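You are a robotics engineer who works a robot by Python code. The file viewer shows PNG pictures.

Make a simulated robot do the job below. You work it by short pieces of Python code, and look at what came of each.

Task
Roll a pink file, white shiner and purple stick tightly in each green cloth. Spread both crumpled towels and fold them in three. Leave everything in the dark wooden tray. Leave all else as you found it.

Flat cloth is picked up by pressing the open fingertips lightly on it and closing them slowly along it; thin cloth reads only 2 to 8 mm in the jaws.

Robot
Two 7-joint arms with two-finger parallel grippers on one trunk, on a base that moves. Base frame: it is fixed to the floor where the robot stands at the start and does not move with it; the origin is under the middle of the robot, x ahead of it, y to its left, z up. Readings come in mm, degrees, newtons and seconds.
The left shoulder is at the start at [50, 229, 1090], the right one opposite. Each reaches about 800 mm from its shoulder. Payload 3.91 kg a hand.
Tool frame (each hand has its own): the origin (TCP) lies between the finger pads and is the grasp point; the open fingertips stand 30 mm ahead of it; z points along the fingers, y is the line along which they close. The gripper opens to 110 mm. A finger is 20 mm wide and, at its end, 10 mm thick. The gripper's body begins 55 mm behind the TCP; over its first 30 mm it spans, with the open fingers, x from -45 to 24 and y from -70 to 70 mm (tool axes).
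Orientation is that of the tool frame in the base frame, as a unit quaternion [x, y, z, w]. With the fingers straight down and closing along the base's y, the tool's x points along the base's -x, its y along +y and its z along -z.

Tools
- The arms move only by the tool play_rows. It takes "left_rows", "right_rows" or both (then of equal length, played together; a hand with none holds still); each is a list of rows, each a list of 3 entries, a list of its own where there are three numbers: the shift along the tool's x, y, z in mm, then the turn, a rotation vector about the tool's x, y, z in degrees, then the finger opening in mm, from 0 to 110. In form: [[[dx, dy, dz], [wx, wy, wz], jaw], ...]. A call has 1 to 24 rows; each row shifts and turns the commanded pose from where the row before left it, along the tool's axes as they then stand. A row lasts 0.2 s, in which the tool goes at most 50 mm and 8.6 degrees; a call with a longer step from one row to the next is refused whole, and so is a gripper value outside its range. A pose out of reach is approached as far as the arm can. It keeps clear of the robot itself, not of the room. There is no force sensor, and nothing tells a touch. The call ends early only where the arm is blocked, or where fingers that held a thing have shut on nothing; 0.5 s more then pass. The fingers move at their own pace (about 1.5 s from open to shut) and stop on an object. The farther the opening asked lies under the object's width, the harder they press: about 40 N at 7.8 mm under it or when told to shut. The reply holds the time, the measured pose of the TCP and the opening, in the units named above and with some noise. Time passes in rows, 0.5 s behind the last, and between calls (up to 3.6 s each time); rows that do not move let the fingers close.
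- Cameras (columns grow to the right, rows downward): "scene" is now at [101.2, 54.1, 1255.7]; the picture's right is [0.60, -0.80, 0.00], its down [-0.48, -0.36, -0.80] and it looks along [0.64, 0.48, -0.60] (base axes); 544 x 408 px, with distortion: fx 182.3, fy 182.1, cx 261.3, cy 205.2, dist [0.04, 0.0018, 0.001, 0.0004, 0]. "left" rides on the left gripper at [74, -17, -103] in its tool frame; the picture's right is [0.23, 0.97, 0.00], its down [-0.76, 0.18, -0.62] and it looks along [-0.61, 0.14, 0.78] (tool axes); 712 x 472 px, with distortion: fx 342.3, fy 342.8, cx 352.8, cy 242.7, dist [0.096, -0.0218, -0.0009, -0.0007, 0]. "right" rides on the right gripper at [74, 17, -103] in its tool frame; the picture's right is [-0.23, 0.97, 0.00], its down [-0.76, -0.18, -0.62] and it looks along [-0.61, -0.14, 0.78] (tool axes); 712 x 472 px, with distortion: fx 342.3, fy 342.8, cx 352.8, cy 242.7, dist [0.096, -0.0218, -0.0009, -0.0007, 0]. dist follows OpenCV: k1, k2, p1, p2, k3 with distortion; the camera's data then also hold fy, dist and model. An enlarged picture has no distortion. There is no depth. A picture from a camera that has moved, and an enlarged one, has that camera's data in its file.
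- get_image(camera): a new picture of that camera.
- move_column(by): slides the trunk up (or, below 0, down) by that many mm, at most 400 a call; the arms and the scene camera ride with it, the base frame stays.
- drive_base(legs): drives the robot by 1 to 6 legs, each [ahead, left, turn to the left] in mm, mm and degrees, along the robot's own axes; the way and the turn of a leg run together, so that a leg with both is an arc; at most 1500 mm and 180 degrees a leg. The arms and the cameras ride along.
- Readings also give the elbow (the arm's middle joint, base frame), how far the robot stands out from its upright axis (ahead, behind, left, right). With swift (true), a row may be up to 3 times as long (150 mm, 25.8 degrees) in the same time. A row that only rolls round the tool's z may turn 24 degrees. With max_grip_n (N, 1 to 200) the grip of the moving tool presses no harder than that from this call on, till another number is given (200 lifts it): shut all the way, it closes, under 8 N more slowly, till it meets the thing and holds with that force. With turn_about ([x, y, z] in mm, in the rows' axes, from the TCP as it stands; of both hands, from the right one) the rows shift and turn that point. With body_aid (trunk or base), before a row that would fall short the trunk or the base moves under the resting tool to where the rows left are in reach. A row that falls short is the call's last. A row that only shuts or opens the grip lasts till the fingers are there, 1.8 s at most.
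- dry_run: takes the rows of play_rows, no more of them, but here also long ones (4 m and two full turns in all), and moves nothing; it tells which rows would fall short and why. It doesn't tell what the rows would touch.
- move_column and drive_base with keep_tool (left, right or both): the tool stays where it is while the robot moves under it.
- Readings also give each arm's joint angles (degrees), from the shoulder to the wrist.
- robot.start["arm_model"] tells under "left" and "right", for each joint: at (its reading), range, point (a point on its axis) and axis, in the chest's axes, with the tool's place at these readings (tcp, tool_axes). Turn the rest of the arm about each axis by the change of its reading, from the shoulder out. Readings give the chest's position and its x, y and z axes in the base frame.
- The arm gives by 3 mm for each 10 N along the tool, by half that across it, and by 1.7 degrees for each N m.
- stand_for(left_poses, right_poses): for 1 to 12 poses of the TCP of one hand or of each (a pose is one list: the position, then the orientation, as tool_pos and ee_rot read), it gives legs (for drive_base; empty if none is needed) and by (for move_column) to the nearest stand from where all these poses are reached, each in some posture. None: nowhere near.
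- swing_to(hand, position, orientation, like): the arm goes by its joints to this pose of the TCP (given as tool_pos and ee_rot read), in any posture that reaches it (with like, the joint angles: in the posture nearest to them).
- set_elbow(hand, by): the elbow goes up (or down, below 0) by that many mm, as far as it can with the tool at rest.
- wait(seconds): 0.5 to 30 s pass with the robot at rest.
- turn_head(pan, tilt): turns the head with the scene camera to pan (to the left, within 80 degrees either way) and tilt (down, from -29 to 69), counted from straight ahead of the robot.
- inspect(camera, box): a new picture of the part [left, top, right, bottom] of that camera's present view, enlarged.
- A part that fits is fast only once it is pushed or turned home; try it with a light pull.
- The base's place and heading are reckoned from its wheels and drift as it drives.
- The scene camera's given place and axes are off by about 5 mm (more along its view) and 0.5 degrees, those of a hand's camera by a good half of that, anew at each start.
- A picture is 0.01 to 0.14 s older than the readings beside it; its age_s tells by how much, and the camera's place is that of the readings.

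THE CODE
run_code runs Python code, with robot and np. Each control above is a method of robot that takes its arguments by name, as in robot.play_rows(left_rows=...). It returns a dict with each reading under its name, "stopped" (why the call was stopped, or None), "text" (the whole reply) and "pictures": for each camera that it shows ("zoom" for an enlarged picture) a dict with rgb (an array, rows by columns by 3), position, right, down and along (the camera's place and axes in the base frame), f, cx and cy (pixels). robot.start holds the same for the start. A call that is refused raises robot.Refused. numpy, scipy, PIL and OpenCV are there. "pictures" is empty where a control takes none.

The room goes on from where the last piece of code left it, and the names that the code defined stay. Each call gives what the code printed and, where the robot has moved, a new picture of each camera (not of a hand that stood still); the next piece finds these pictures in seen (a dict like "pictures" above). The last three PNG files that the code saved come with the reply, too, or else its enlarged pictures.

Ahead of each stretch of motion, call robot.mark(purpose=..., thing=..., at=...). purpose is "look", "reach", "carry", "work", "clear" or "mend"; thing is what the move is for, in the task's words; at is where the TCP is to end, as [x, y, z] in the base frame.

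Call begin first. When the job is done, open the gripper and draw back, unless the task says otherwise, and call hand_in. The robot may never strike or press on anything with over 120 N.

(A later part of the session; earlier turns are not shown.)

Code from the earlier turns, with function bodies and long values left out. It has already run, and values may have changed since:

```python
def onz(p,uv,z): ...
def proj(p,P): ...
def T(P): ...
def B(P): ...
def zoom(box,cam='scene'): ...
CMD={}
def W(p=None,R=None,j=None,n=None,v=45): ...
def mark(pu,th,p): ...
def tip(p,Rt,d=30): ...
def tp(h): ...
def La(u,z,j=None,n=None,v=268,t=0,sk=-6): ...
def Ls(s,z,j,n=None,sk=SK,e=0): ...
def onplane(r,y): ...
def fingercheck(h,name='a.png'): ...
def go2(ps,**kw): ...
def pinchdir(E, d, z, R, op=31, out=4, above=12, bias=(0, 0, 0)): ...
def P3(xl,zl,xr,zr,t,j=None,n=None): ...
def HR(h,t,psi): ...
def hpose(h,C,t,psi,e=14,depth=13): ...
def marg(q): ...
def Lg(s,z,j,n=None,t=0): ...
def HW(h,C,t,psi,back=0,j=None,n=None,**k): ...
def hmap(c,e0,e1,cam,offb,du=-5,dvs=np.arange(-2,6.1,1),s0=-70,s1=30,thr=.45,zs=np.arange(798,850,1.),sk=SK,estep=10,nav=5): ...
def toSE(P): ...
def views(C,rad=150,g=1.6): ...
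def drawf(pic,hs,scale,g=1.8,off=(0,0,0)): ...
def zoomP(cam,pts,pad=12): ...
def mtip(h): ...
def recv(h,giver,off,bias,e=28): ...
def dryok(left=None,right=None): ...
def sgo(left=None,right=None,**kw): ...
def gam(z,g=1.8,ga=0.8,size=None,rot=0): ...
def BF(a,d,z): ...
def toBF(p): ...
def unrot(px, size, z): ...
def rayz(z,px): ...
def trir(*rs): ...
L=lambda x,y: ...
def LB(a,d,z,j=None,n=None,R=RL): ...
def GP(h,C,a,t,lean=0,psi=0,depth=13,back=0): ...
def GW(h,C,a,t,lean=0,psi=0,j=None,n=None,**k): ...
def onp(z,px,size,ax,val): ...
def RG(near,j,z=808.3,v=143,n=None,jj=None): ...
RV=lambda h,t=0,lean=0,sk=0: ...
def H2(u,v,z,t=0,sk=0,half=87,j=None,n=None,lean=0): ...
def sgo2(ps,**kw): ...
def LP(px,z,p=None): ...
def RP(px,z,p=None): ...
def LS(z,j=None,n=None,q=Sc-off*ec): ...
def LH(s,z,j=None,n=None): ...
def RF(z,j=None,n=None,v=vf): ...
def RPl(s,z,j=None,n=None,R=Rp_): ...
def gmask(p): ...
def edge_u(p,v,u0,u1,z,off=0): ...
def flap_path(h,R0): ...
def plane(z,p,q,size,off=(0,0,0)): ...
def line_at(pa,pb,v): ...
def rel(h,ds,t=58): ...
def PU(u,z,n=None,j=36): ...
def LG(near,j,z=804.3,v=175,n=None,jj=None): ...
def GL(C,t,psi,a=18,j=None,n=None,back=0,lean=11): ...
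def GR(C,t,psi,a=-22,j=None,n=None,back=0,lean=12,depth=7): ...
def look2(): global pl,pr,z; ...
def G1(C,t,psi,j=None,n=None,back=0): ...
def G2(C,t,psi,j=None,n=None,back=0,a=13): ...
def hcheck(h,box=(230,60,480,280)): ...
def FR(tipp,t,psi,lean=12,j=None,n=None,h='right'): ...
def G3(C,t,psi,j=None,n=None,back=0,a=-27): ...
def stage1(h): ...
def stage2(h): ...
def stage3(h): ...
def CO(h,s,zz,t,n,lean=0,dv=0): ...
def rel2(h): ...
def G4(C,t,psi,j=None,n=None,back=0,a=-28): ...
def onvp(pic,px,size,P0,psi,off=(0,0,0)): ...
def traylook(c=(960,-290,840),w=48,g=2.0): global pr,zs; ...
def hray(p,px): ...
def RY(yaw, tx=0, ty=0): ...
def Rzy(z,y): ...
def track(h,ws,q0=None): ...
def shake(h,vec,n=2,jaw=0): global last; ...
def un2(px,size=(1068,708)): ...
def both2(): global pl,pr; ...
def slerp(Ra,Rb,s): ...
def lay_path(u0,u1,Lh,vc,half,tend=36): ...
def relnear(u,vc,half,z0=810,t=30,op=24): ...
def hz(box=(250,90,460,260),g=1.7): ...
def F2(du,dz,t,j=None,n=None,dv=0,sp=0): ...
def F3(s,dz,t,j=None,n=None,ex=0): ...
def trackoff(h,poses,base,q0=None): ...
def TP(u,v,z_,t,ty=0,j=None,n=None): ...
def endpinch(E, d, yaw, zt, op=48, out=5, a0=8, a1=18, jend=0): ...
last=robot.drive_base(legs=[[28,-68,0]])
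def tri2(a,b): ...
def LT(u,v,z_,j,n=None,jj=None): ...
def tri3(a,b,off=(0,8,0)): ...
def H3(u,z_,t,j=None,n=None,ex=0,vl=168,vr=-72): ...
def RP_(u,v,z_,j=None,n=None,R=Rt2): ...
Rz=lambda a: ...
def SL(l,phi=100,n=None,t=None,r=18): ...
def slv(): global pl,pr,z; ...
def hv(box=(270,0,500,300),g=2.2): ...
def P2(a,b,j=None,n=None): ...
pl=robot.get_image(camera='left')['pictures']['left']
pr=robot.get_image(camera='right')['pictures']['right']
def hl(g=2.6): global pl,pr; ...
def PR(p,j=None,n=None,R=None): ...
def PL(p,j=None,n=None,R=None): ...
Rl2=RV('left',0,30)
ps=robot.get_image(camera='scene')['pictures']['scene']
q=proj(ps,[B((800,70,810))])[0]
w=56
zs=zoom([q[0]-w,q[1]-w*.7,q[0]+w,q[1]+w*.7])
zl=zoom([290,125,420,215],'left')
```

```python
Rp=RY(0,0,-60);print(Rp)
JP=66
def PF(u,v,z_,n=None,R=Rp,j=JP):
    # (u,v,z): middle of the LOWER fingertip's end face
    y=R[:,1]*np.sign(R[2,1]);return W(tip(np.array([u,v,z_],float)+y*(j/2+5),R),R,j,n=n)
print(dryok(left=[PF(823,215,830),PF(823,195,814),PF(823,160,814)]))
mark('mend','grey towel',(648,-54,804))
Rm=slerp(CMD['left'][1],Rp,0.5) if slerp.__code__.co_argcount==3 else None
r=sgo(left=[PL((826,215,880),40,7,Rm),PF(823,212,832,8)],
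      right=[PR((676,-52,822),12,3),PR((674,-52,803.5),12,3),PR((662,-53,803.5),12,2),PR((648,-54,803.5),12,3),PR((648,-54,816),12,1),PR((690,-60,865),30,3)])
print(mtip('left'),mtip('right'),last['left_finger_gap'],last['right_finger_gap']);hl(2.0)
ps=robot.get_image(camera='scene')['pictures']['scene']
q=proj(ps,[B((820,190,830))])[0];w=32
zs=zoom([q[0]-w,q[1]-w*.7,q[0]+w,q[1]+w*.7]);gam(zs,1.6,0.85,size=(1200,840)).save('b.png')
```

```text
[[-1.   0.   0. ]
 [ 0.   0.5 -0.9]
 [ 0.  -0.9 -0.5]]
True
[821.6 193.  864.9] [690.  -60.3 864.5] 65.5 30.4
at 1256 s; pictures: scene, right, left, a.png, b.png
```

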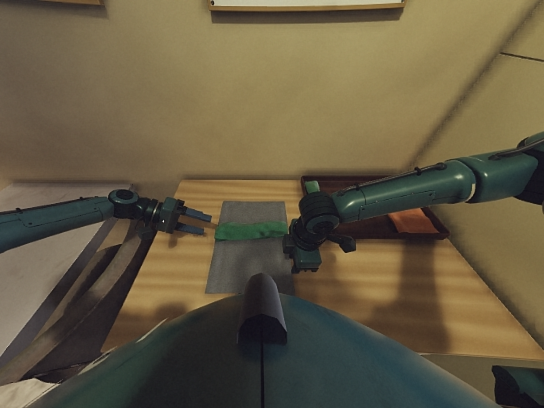

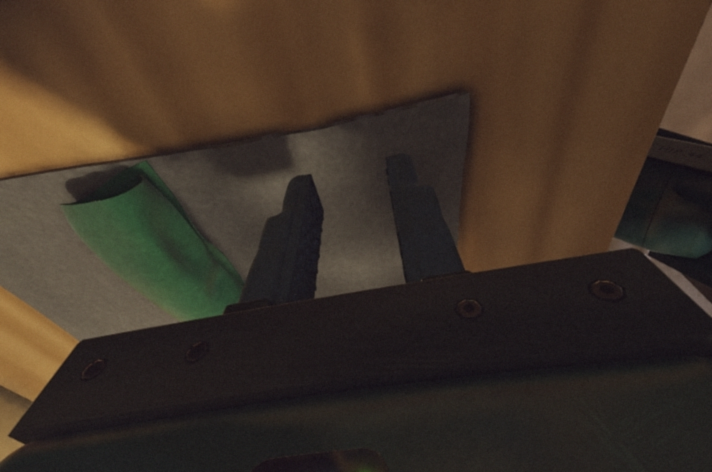

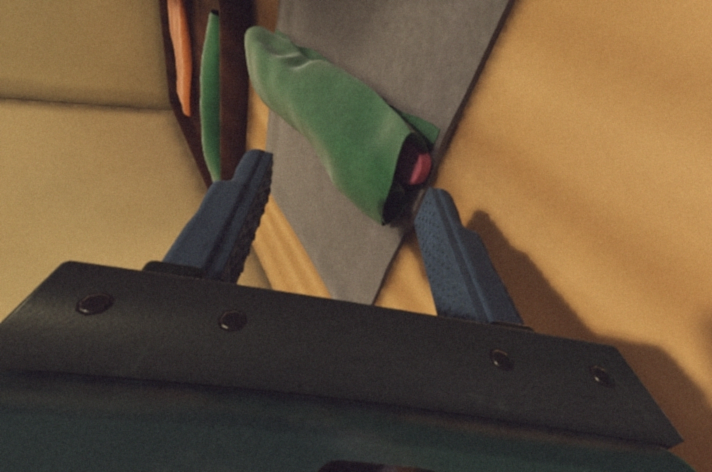

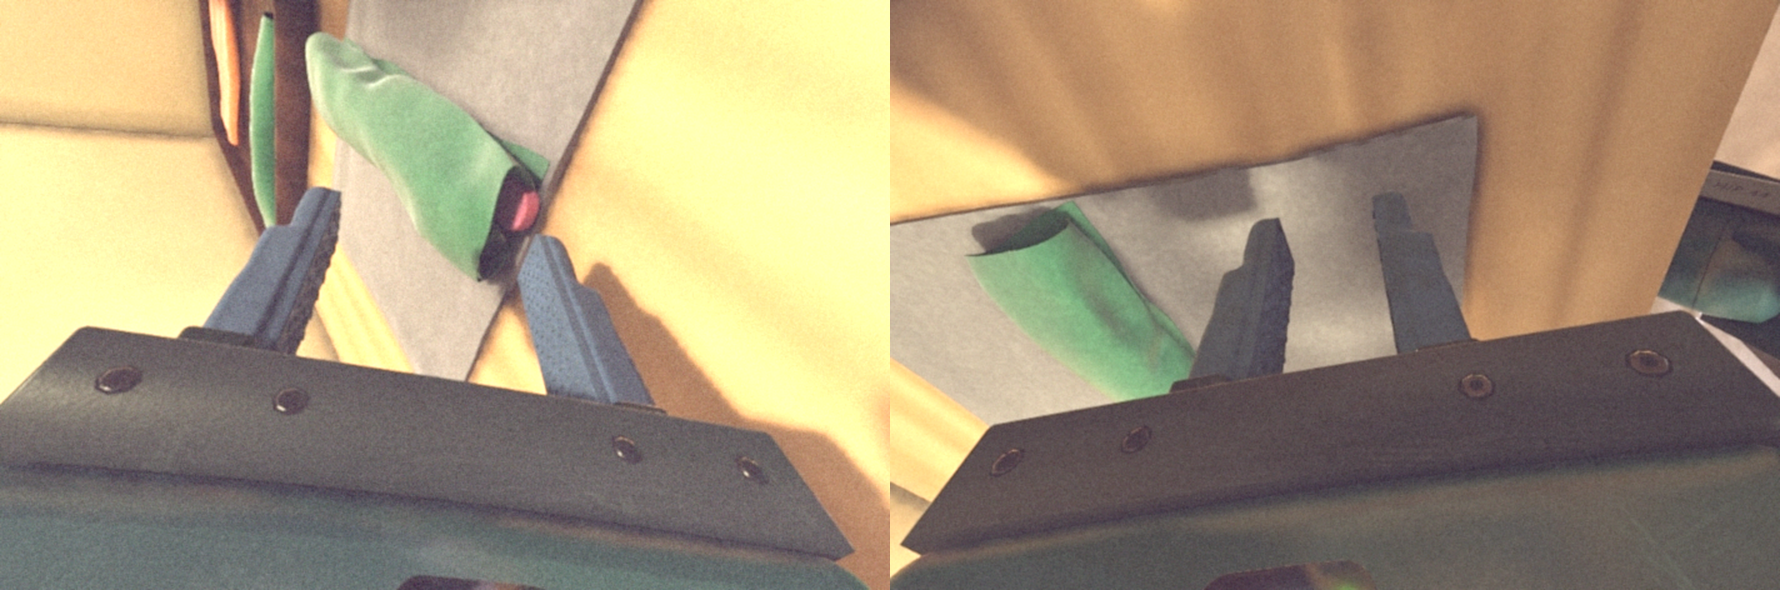

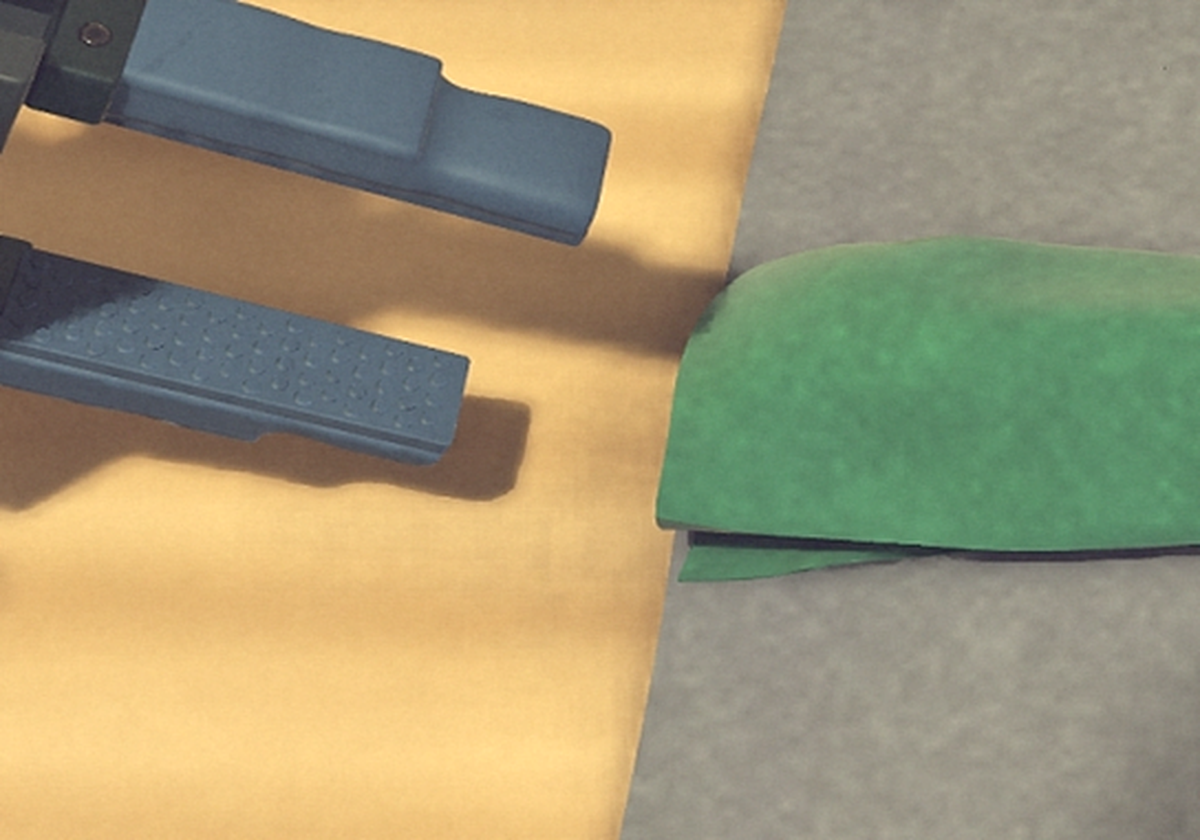

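```python
zl=zoom([365,115,475,240],'left');gam(zl,2.4,0.7,size=(880,1000)).save('a.png')
o=np.array([812.4,352.2,934.9]);d=np.array([824.4,186.1,812])-o;d/=np.linalg.norm(d)
print(trir((o,d),hray(pl,(425,170))))
for px in[(398,165),(408,195),(430,170)]:
    o2,d2=hray(pl,px);print(px,[np.round(o2+d2*(uu-o2[0])/d2[0],1) for uu in(820,824,830)])
print(T(pl['position']))
```

```text
(array([824.9, 179. , 806.8]), [0.0, 0.0])
(398, 165) [array([820. , 180.4, 829.3]), array([824. , 173.6, 822.6]), array([830. , 163.5, 812.7])]
(408, 195) [array([820. , 206.1, 842.6]), array([824. , 200.9, 836.7]), array([830. , 192.9, 827.9])]
(430, 170) [array([820. , 187.2, 812.7]), array([824. , 180.9, 805.2]), array([830. , 171.4, 793.8])]
[749.3 299.2 946.6]
at 1256 s; pictures: a.png
```

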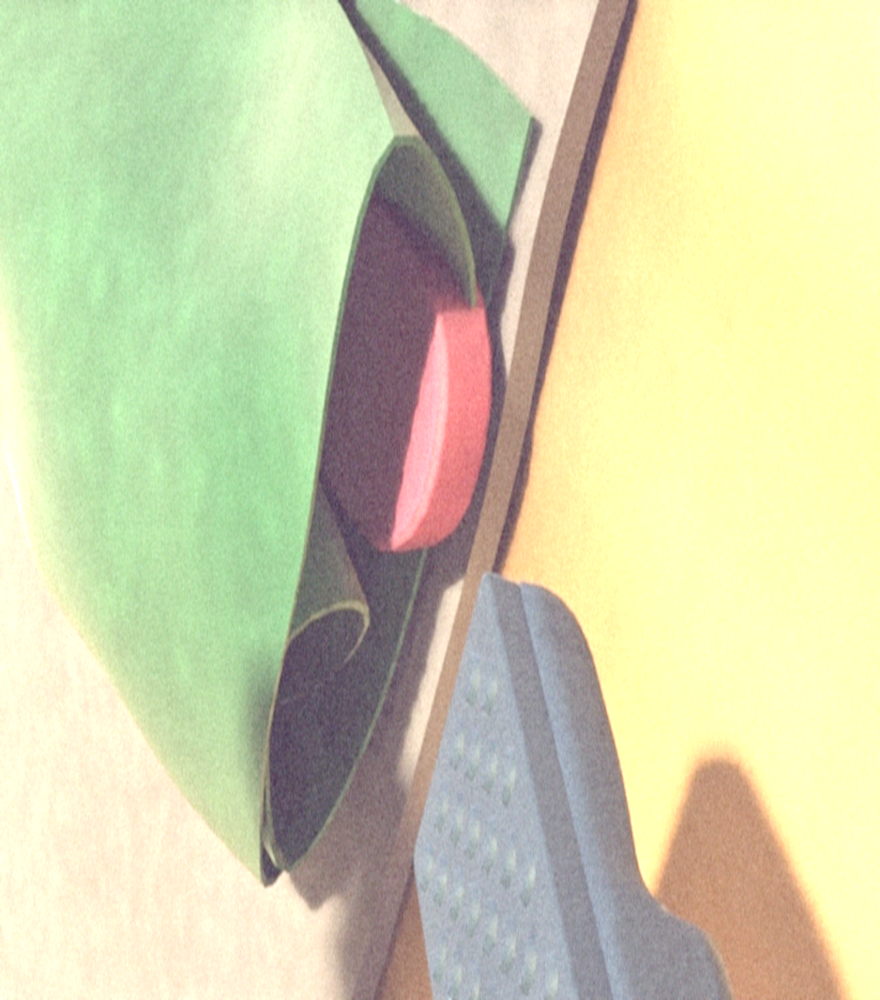

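```python
mark('work','pink file',(825,155,812))
r=sgo(left=[PF(825,196,816,2),PF(825,186,812,2),PF(825,173,812,3)])
def endlook(box=(365,115,495,250)):
    global pl,zl,zs
    pl=robot.get_image(camera='left')['pictures']['left']
    zl=zoom(list(box),'left');gam(zl,2.4,0.7,size=(900,935)).save('a.png')
    ps=robot.get_image(camera='scene')['pictures']['scene']
    q=proj(ps,[B((825,120,820))])[0];w=38
    zs=zoom([q[0]-w,q[1]-w*.5,q[0]+w,q[1]+w*.5]);gam(zs,1.6,0.85,size=(1300,650)).save('b.png')
endlook();print(mtip('left'))
```

```text
[823.6 154.  844. ]
at 1258 s; pictures: scene, left, a.png, b.png
```

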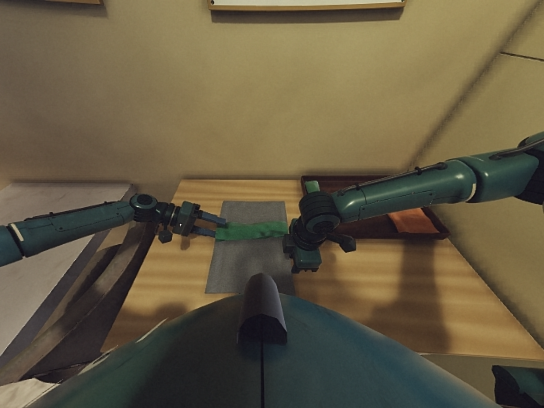

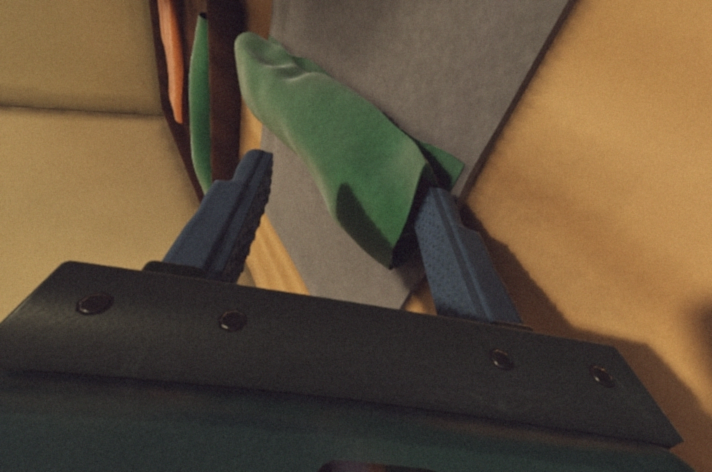

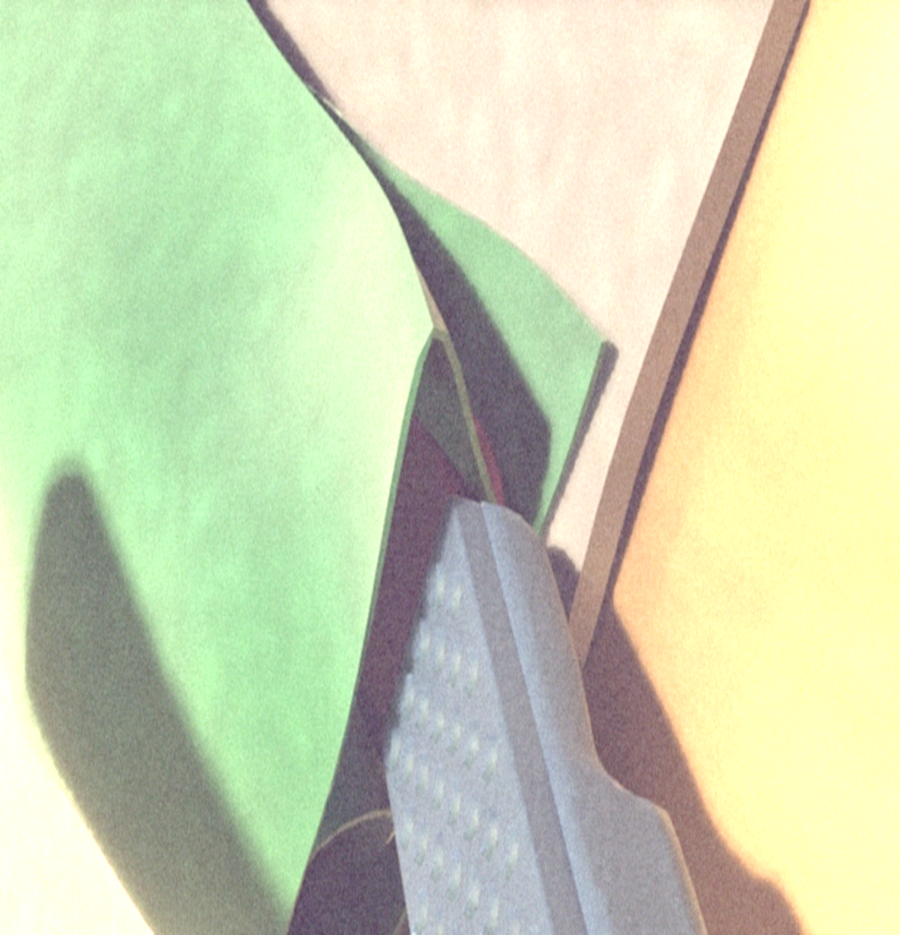

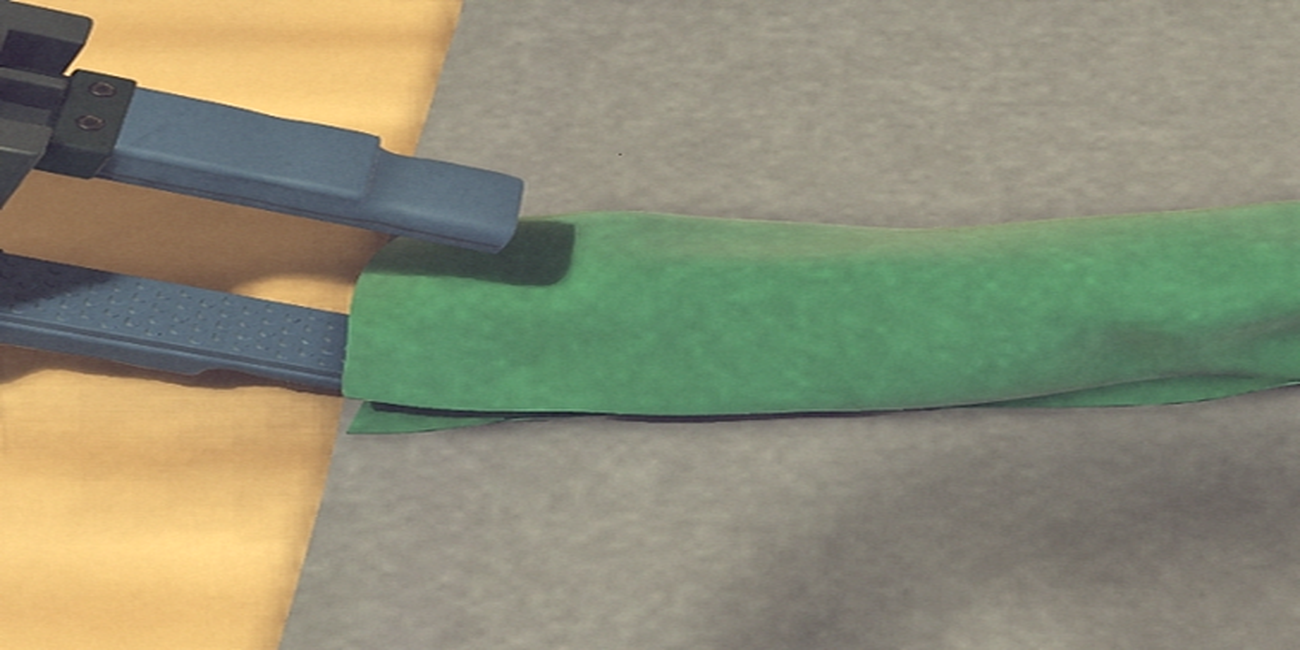

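```python
r=sgo(left=[PF(825,170,813.5,1),PF(825,160,813.5,3),PF(825,151,813.5,3)])
endlook();print(mtip('left'))
```

```text
[823.6 132.  845.9]
at 1259 s; pictures: scene, left, a.png, b.png
```

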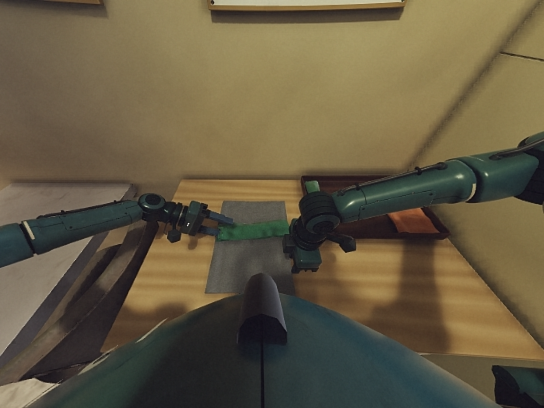

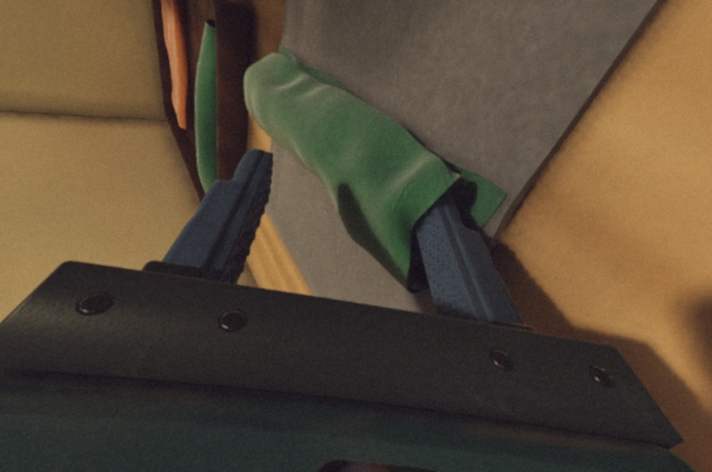

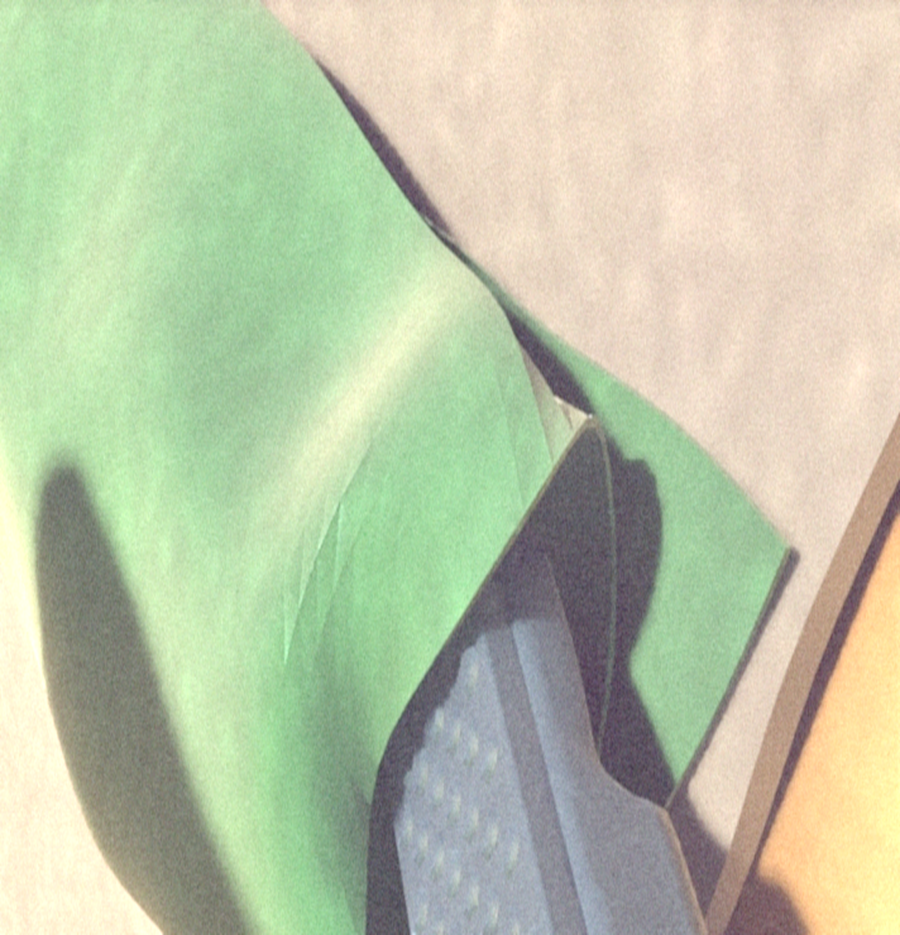

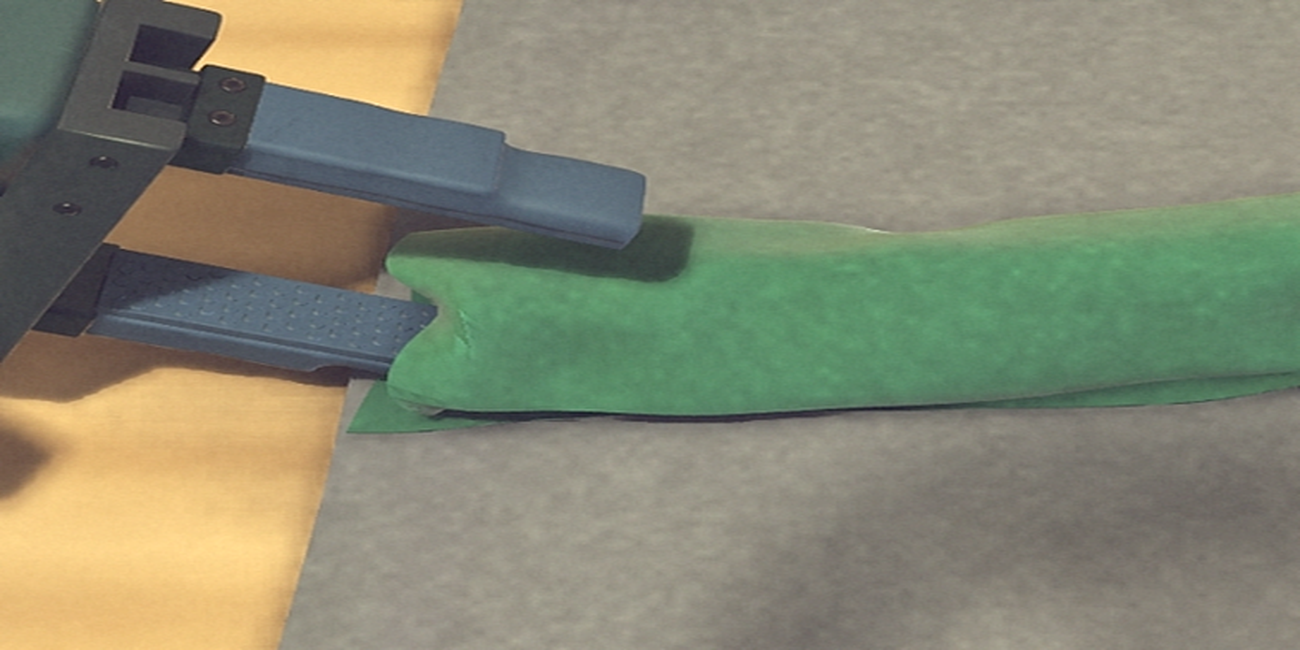

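```python
mark('clear','pink file',(825,205,822))
r=sgo(left=[PF(825,162,814,3),PF(825,178,815,3),PF(825,205,824,3)])
endlook((350,110,480,245));print(mtip('left'))
```

```text
[823.5 185.8 857.7]
at 1261 s; pictures: scene, left, a.png, b.png
```

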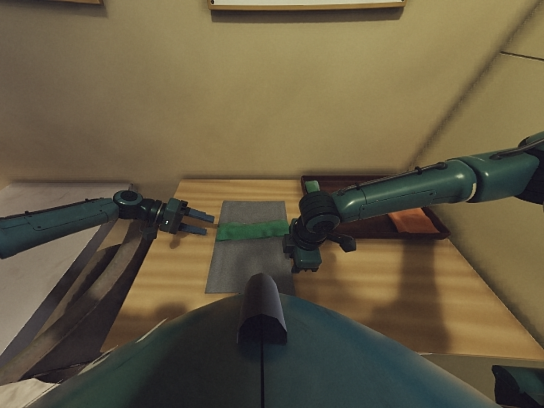

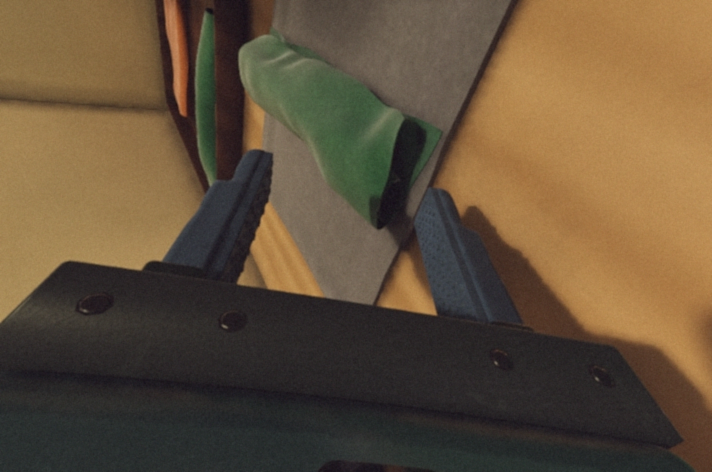

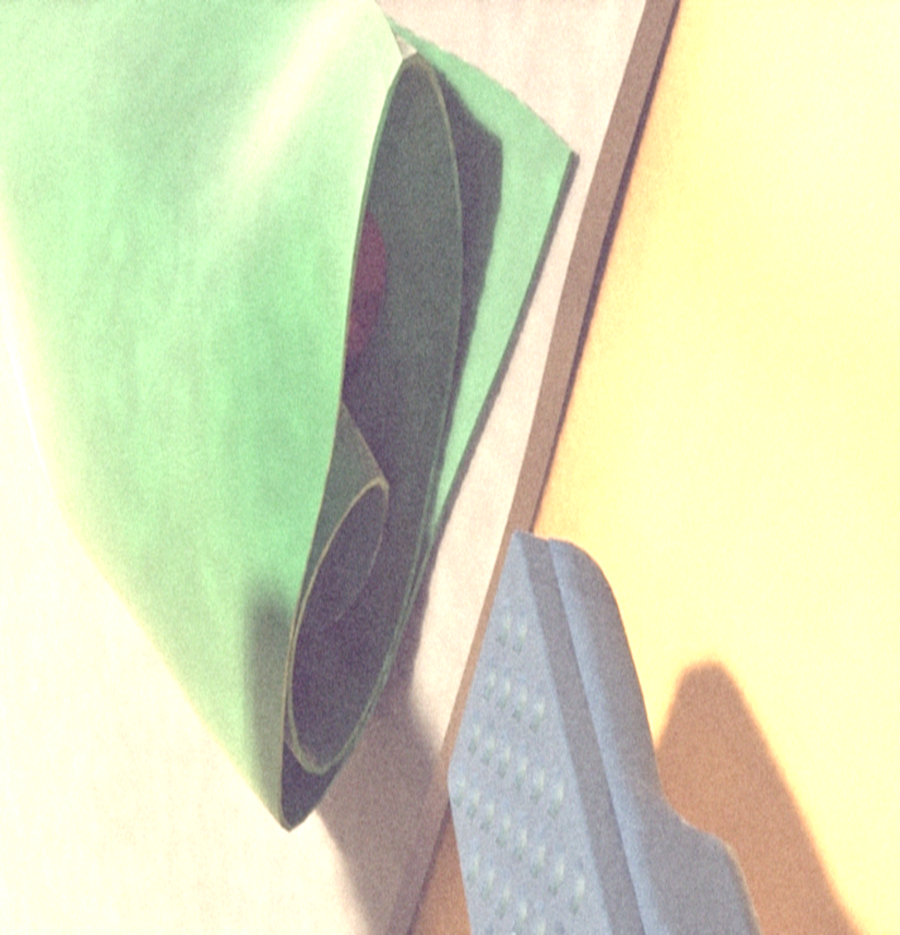

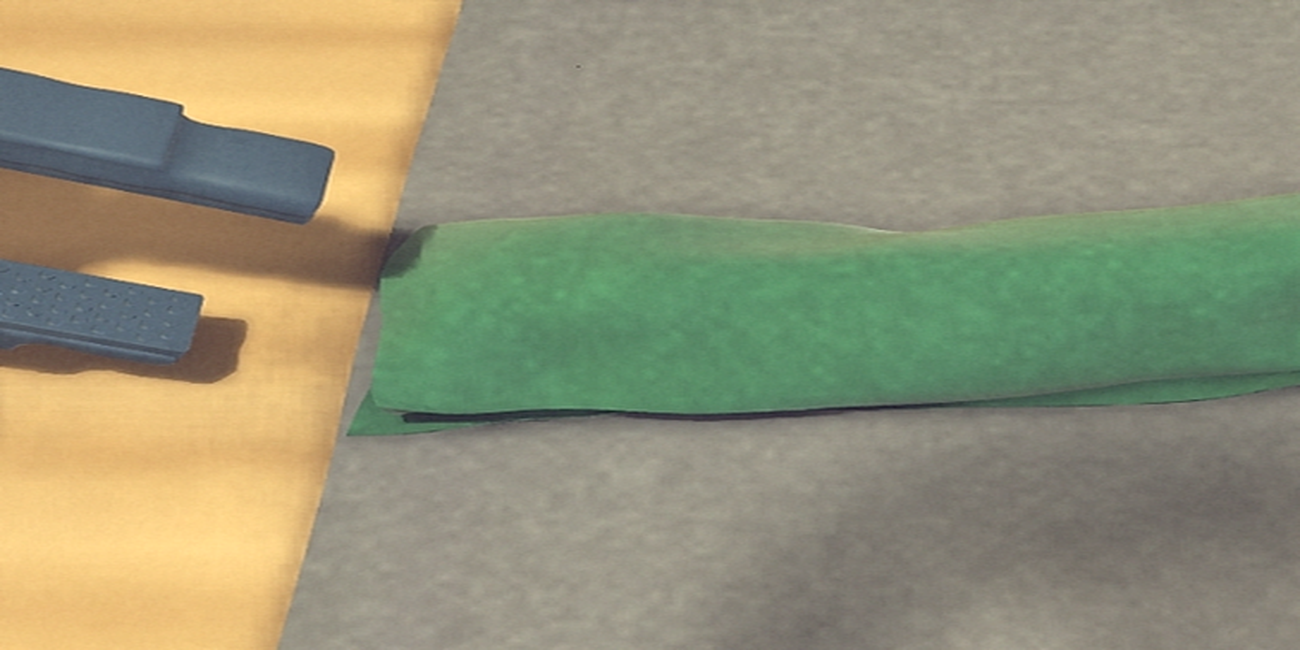

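```python
mark('reach','green cloth roll 2',(786,8,828))
RL=RV('left',8,4);RRr=RV('right',8,4)
Rm=slerp(CMD['left'][1],RL,0.45)
r=sgo(left=[PL((812,190,885),35,6,Rm),PL((786,128,850),8,6),PL((784,120,826),4,2)],
      right=[PR((740,-25,865),12,6),PR((782,5,850),4,6),PR((784,8,828),4,2)])
print(mtip('left'),mtip('right'),last['left_finger_gap'],last['right_finger_gap']);hl(2.2)
def midlook(c=(830,55,815),w=46):
    global zs
    ps=robot.get_image(camera='scene')['pictures']['scene'];q=proj(ps,[B(c)])[0]
    zs=zoom([q[0]-w,q[1]-w*.55,q[0]+w,q[1]+w*.55]);gam(zs,1.7,0.85,size=(1400,770)).save('b.png')
midlook()
```

```text
[782.4 120.8 825.8] [783.7   8.4 828.2] 4.7 4.4
at 1265 s; pictures: scene, right, left, a.png, b.png
```

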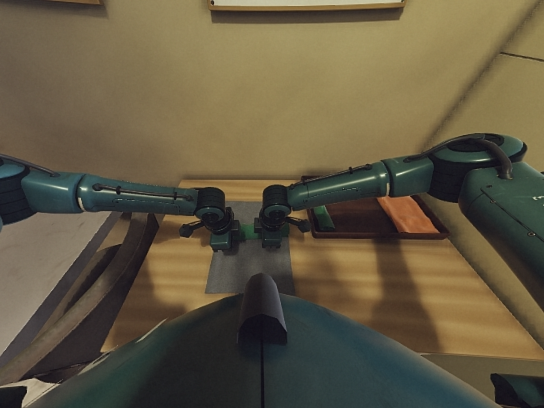

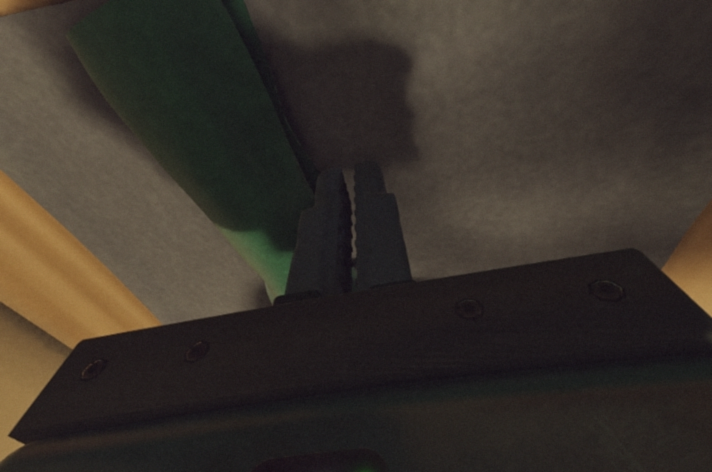

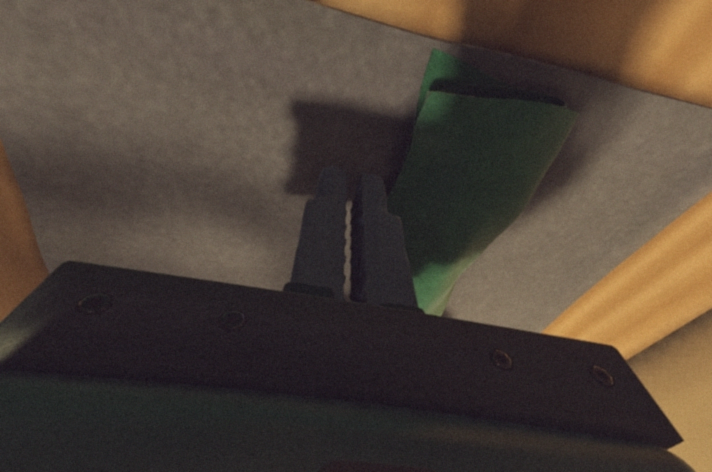

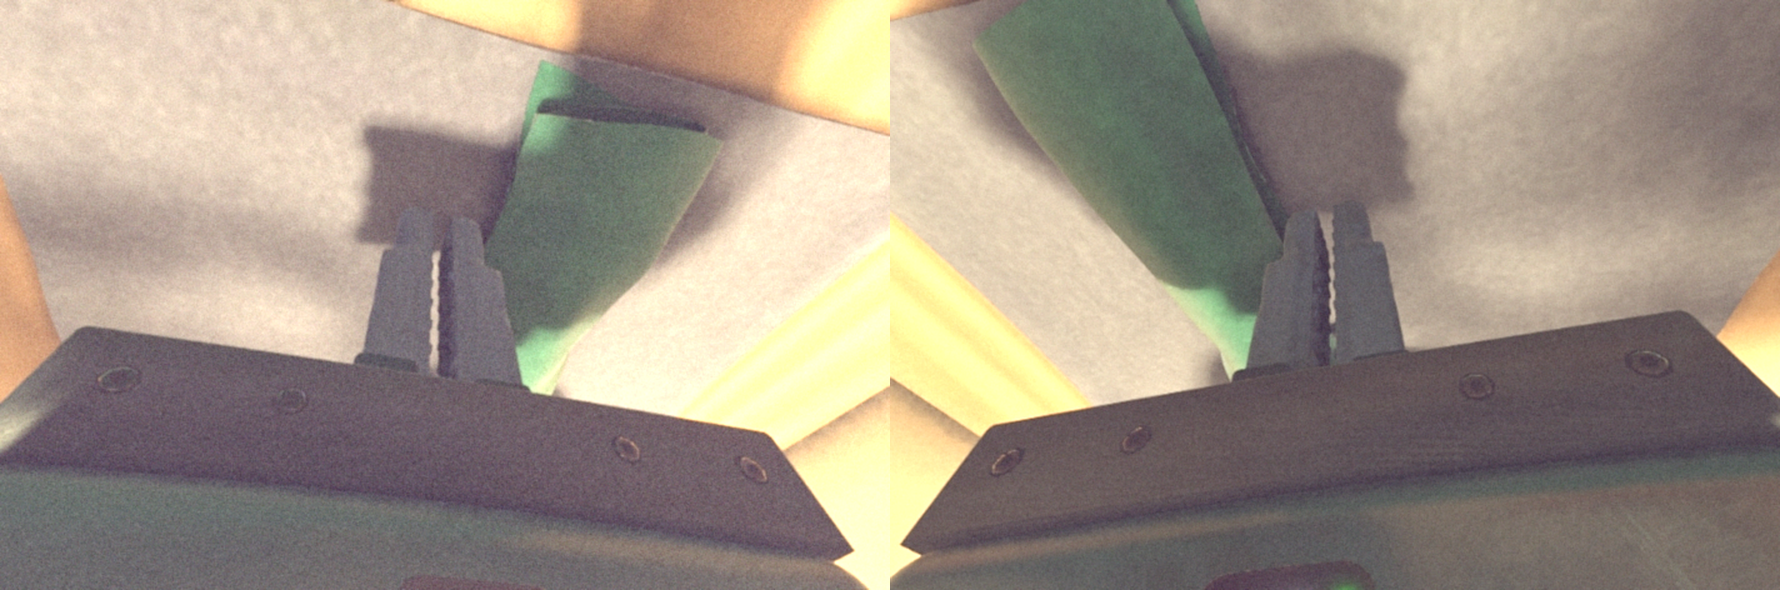

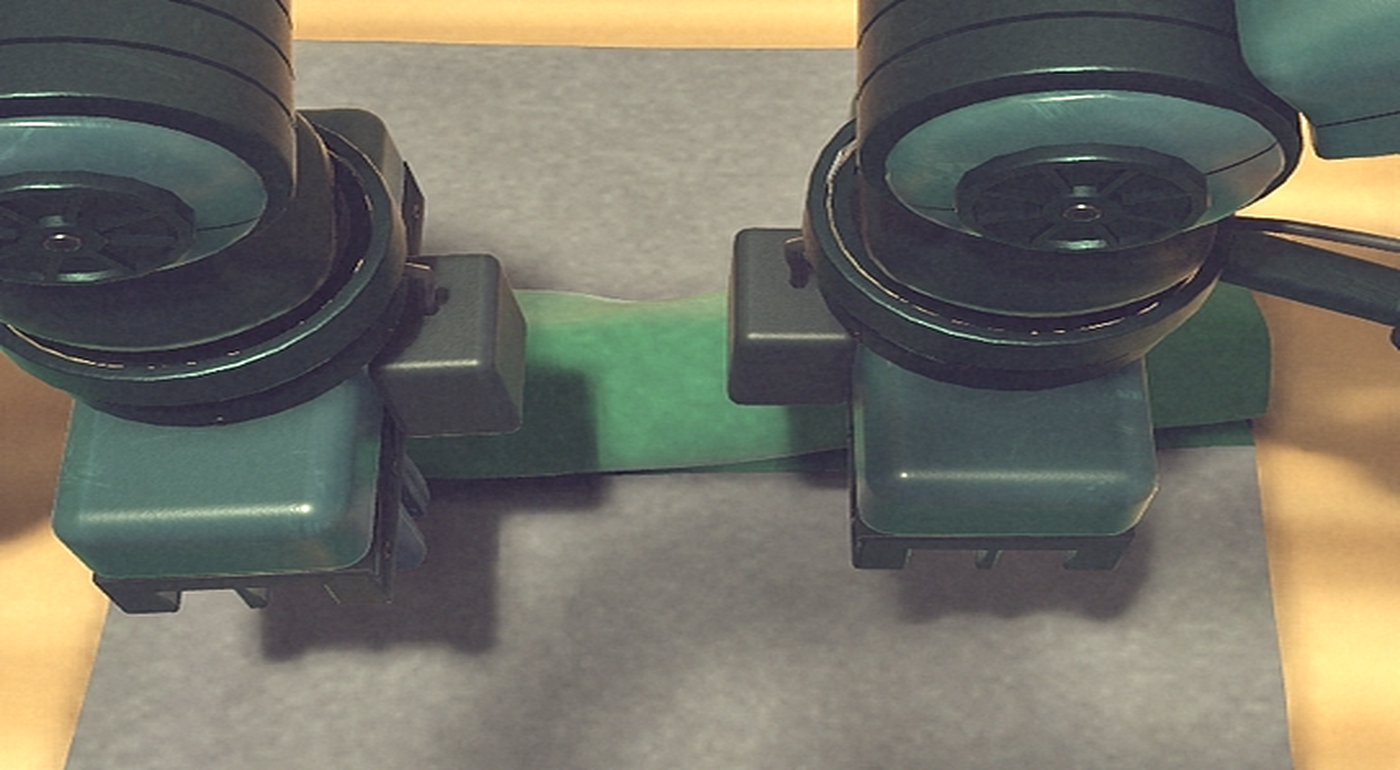

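```python
def rep(tag,pic,pts):
    for nm,px,zz in pts: print(tag,nm,np.round(T(onz(pic,px,zz)),1)[:2])
rep('L',pl,[('tailc',(433,49),805),('front',(410,150),812),('front',(391,193),812),('rear',(520,215),818),('rear',(572,118),818)])
rep('R',pr,[('tail',(250,30),807.5),('tail',(300,148),807.5),('front',(240,35),815),('front',(300,165),815),('rear',(110,105),821),('rear',(215,225),821)])
mark('work','green cloth roll 2',(812,8,810))
r=sgo2([P2((788,120,811),(790,8,813.5),4,2),P2((794,120,808.3),(795,8,810.3),4,1),P2((804,120,808.3),(804,8,810.3),4,2),P2((815,120,808.3),(814,8,810.3),4,3)])
print(mtip('left'),mtip('right'));hl(2.4);midlook()
```

```text
L tailc [804.5 175.4]
L front [807.4 137.6]
L front [806.1 113.9]
L rear [876.5 114.1]
L rear [868.1 164.6]
R tail [811.5 -52. ]
R tail [809.1  -4.1]
R front [812.6 -52.5]
R front [808.9   0.4]
R rear [875. -40.]
R rear [865.2  25.5]
[813.4 120.2 807.8] [813.7   8.  810.1]
at 1268 s; pictures: scene, right, left, a.png, b.png
```

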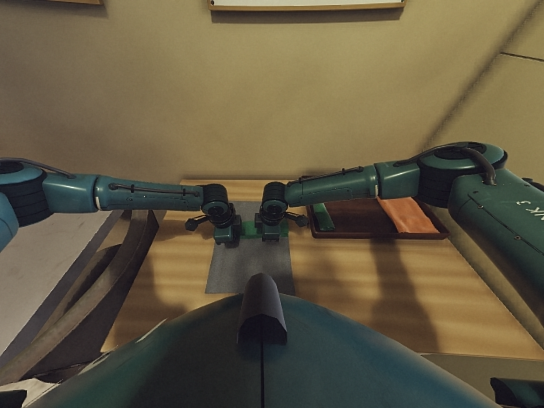

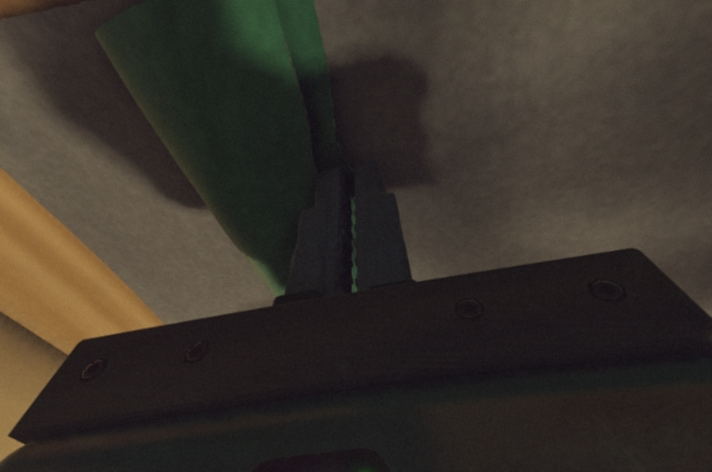

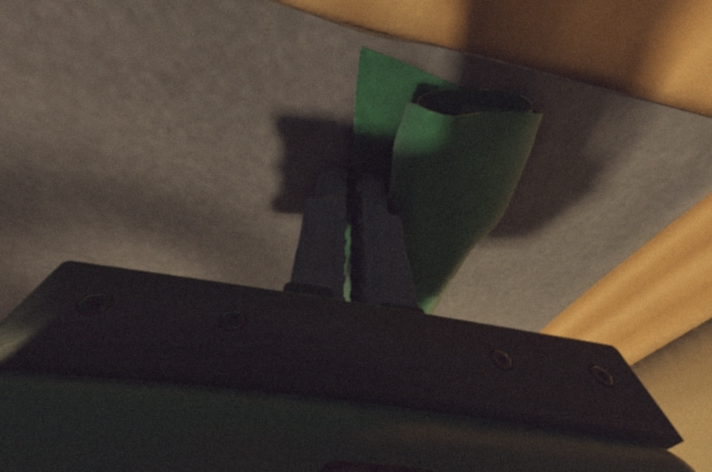

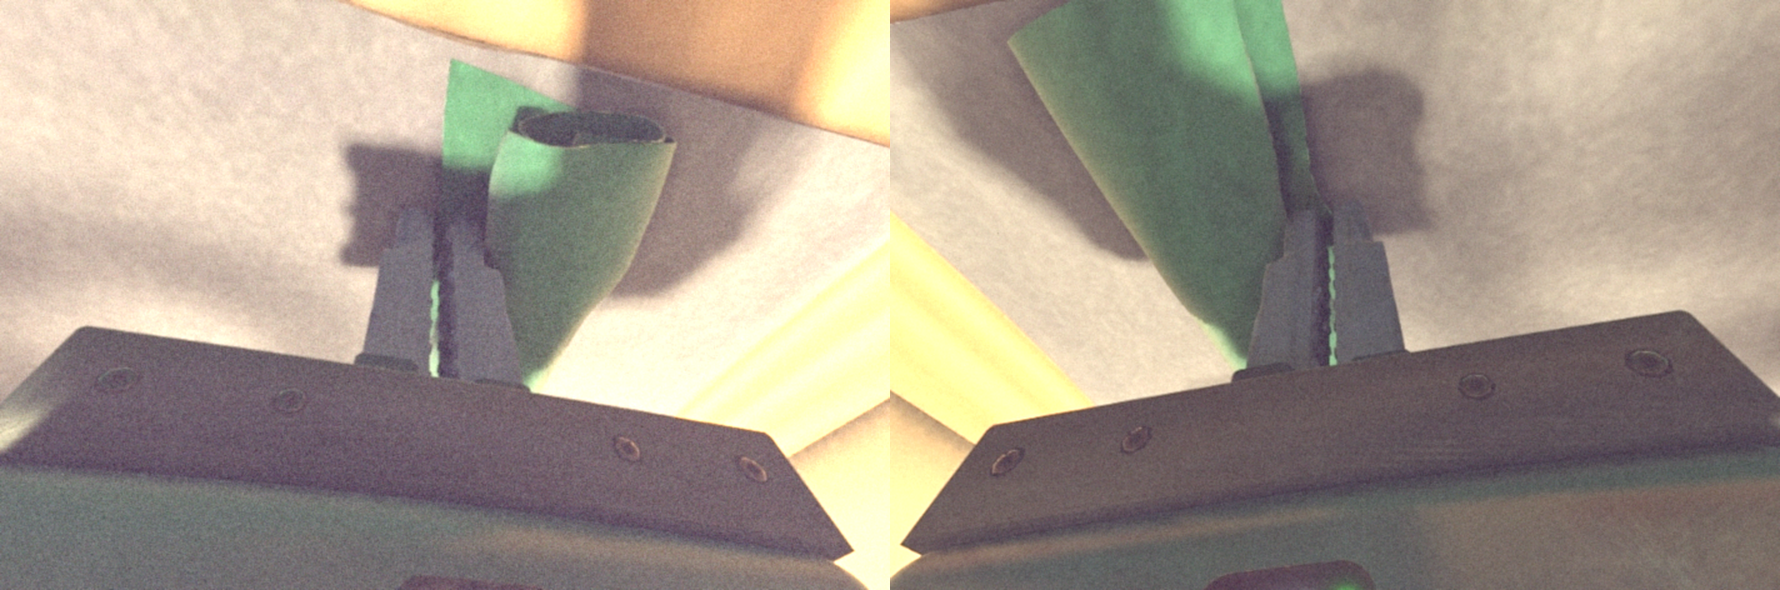

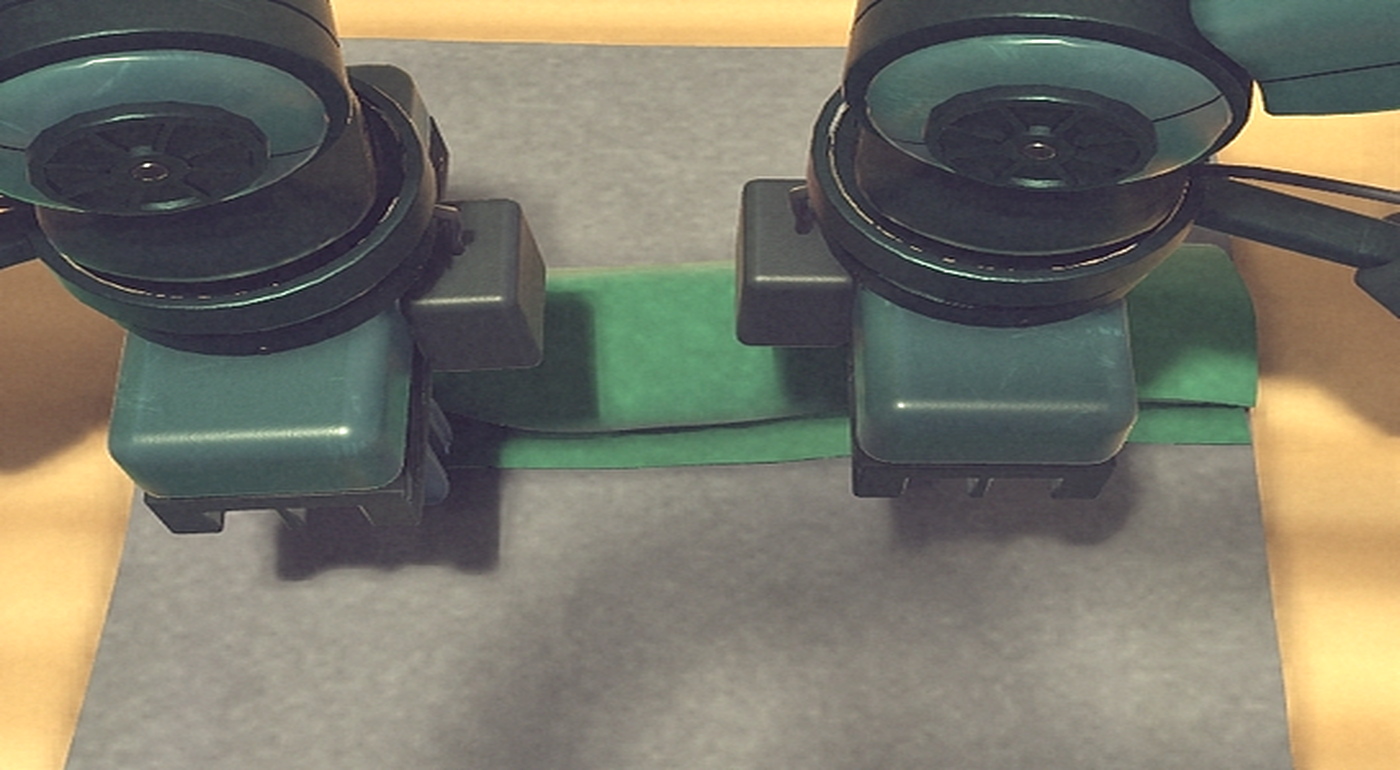

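```python
rep('L',pl,[('tailc',(362,47),805),('tail',(354,150),805),('front',(411,103),816),('front',(392,160),814),('rear',(541,114),821),('rear',(503,215),821)])
rep('R',pr,[('tail',(318,20),807.5),('tail',(335,140),807.5),('front',(280,20),815),('front',(308,140),815),('rear',(97,35),823),('rear',(238,245),821)])
r=sgo2([P2((826,120,808.3),(825,8,810.3),4,3)])
print(mtip('left'),mtip('right'));hl(2.4);midlook()
```

```text
L tailc [804.9 174.1]
L tail [810.8 138.3]
L front [823.4 163.9]
L front [824.4 141.2]
L rear [868.1 169.6]
L rear [879.5 126.6]
R tail [811.1 -53.3]
R tail [816.4 -14.2]
R front [820.4 -56.8]
R front [824.4 -19.4]
R rear [873.8 -64.1]
R rear [874.4  25. ]
[824.2 120.1 807.9] [824.7   7.6 810.1]
at 1274 s; pictures: scene, right, left, a.png, b.png
```

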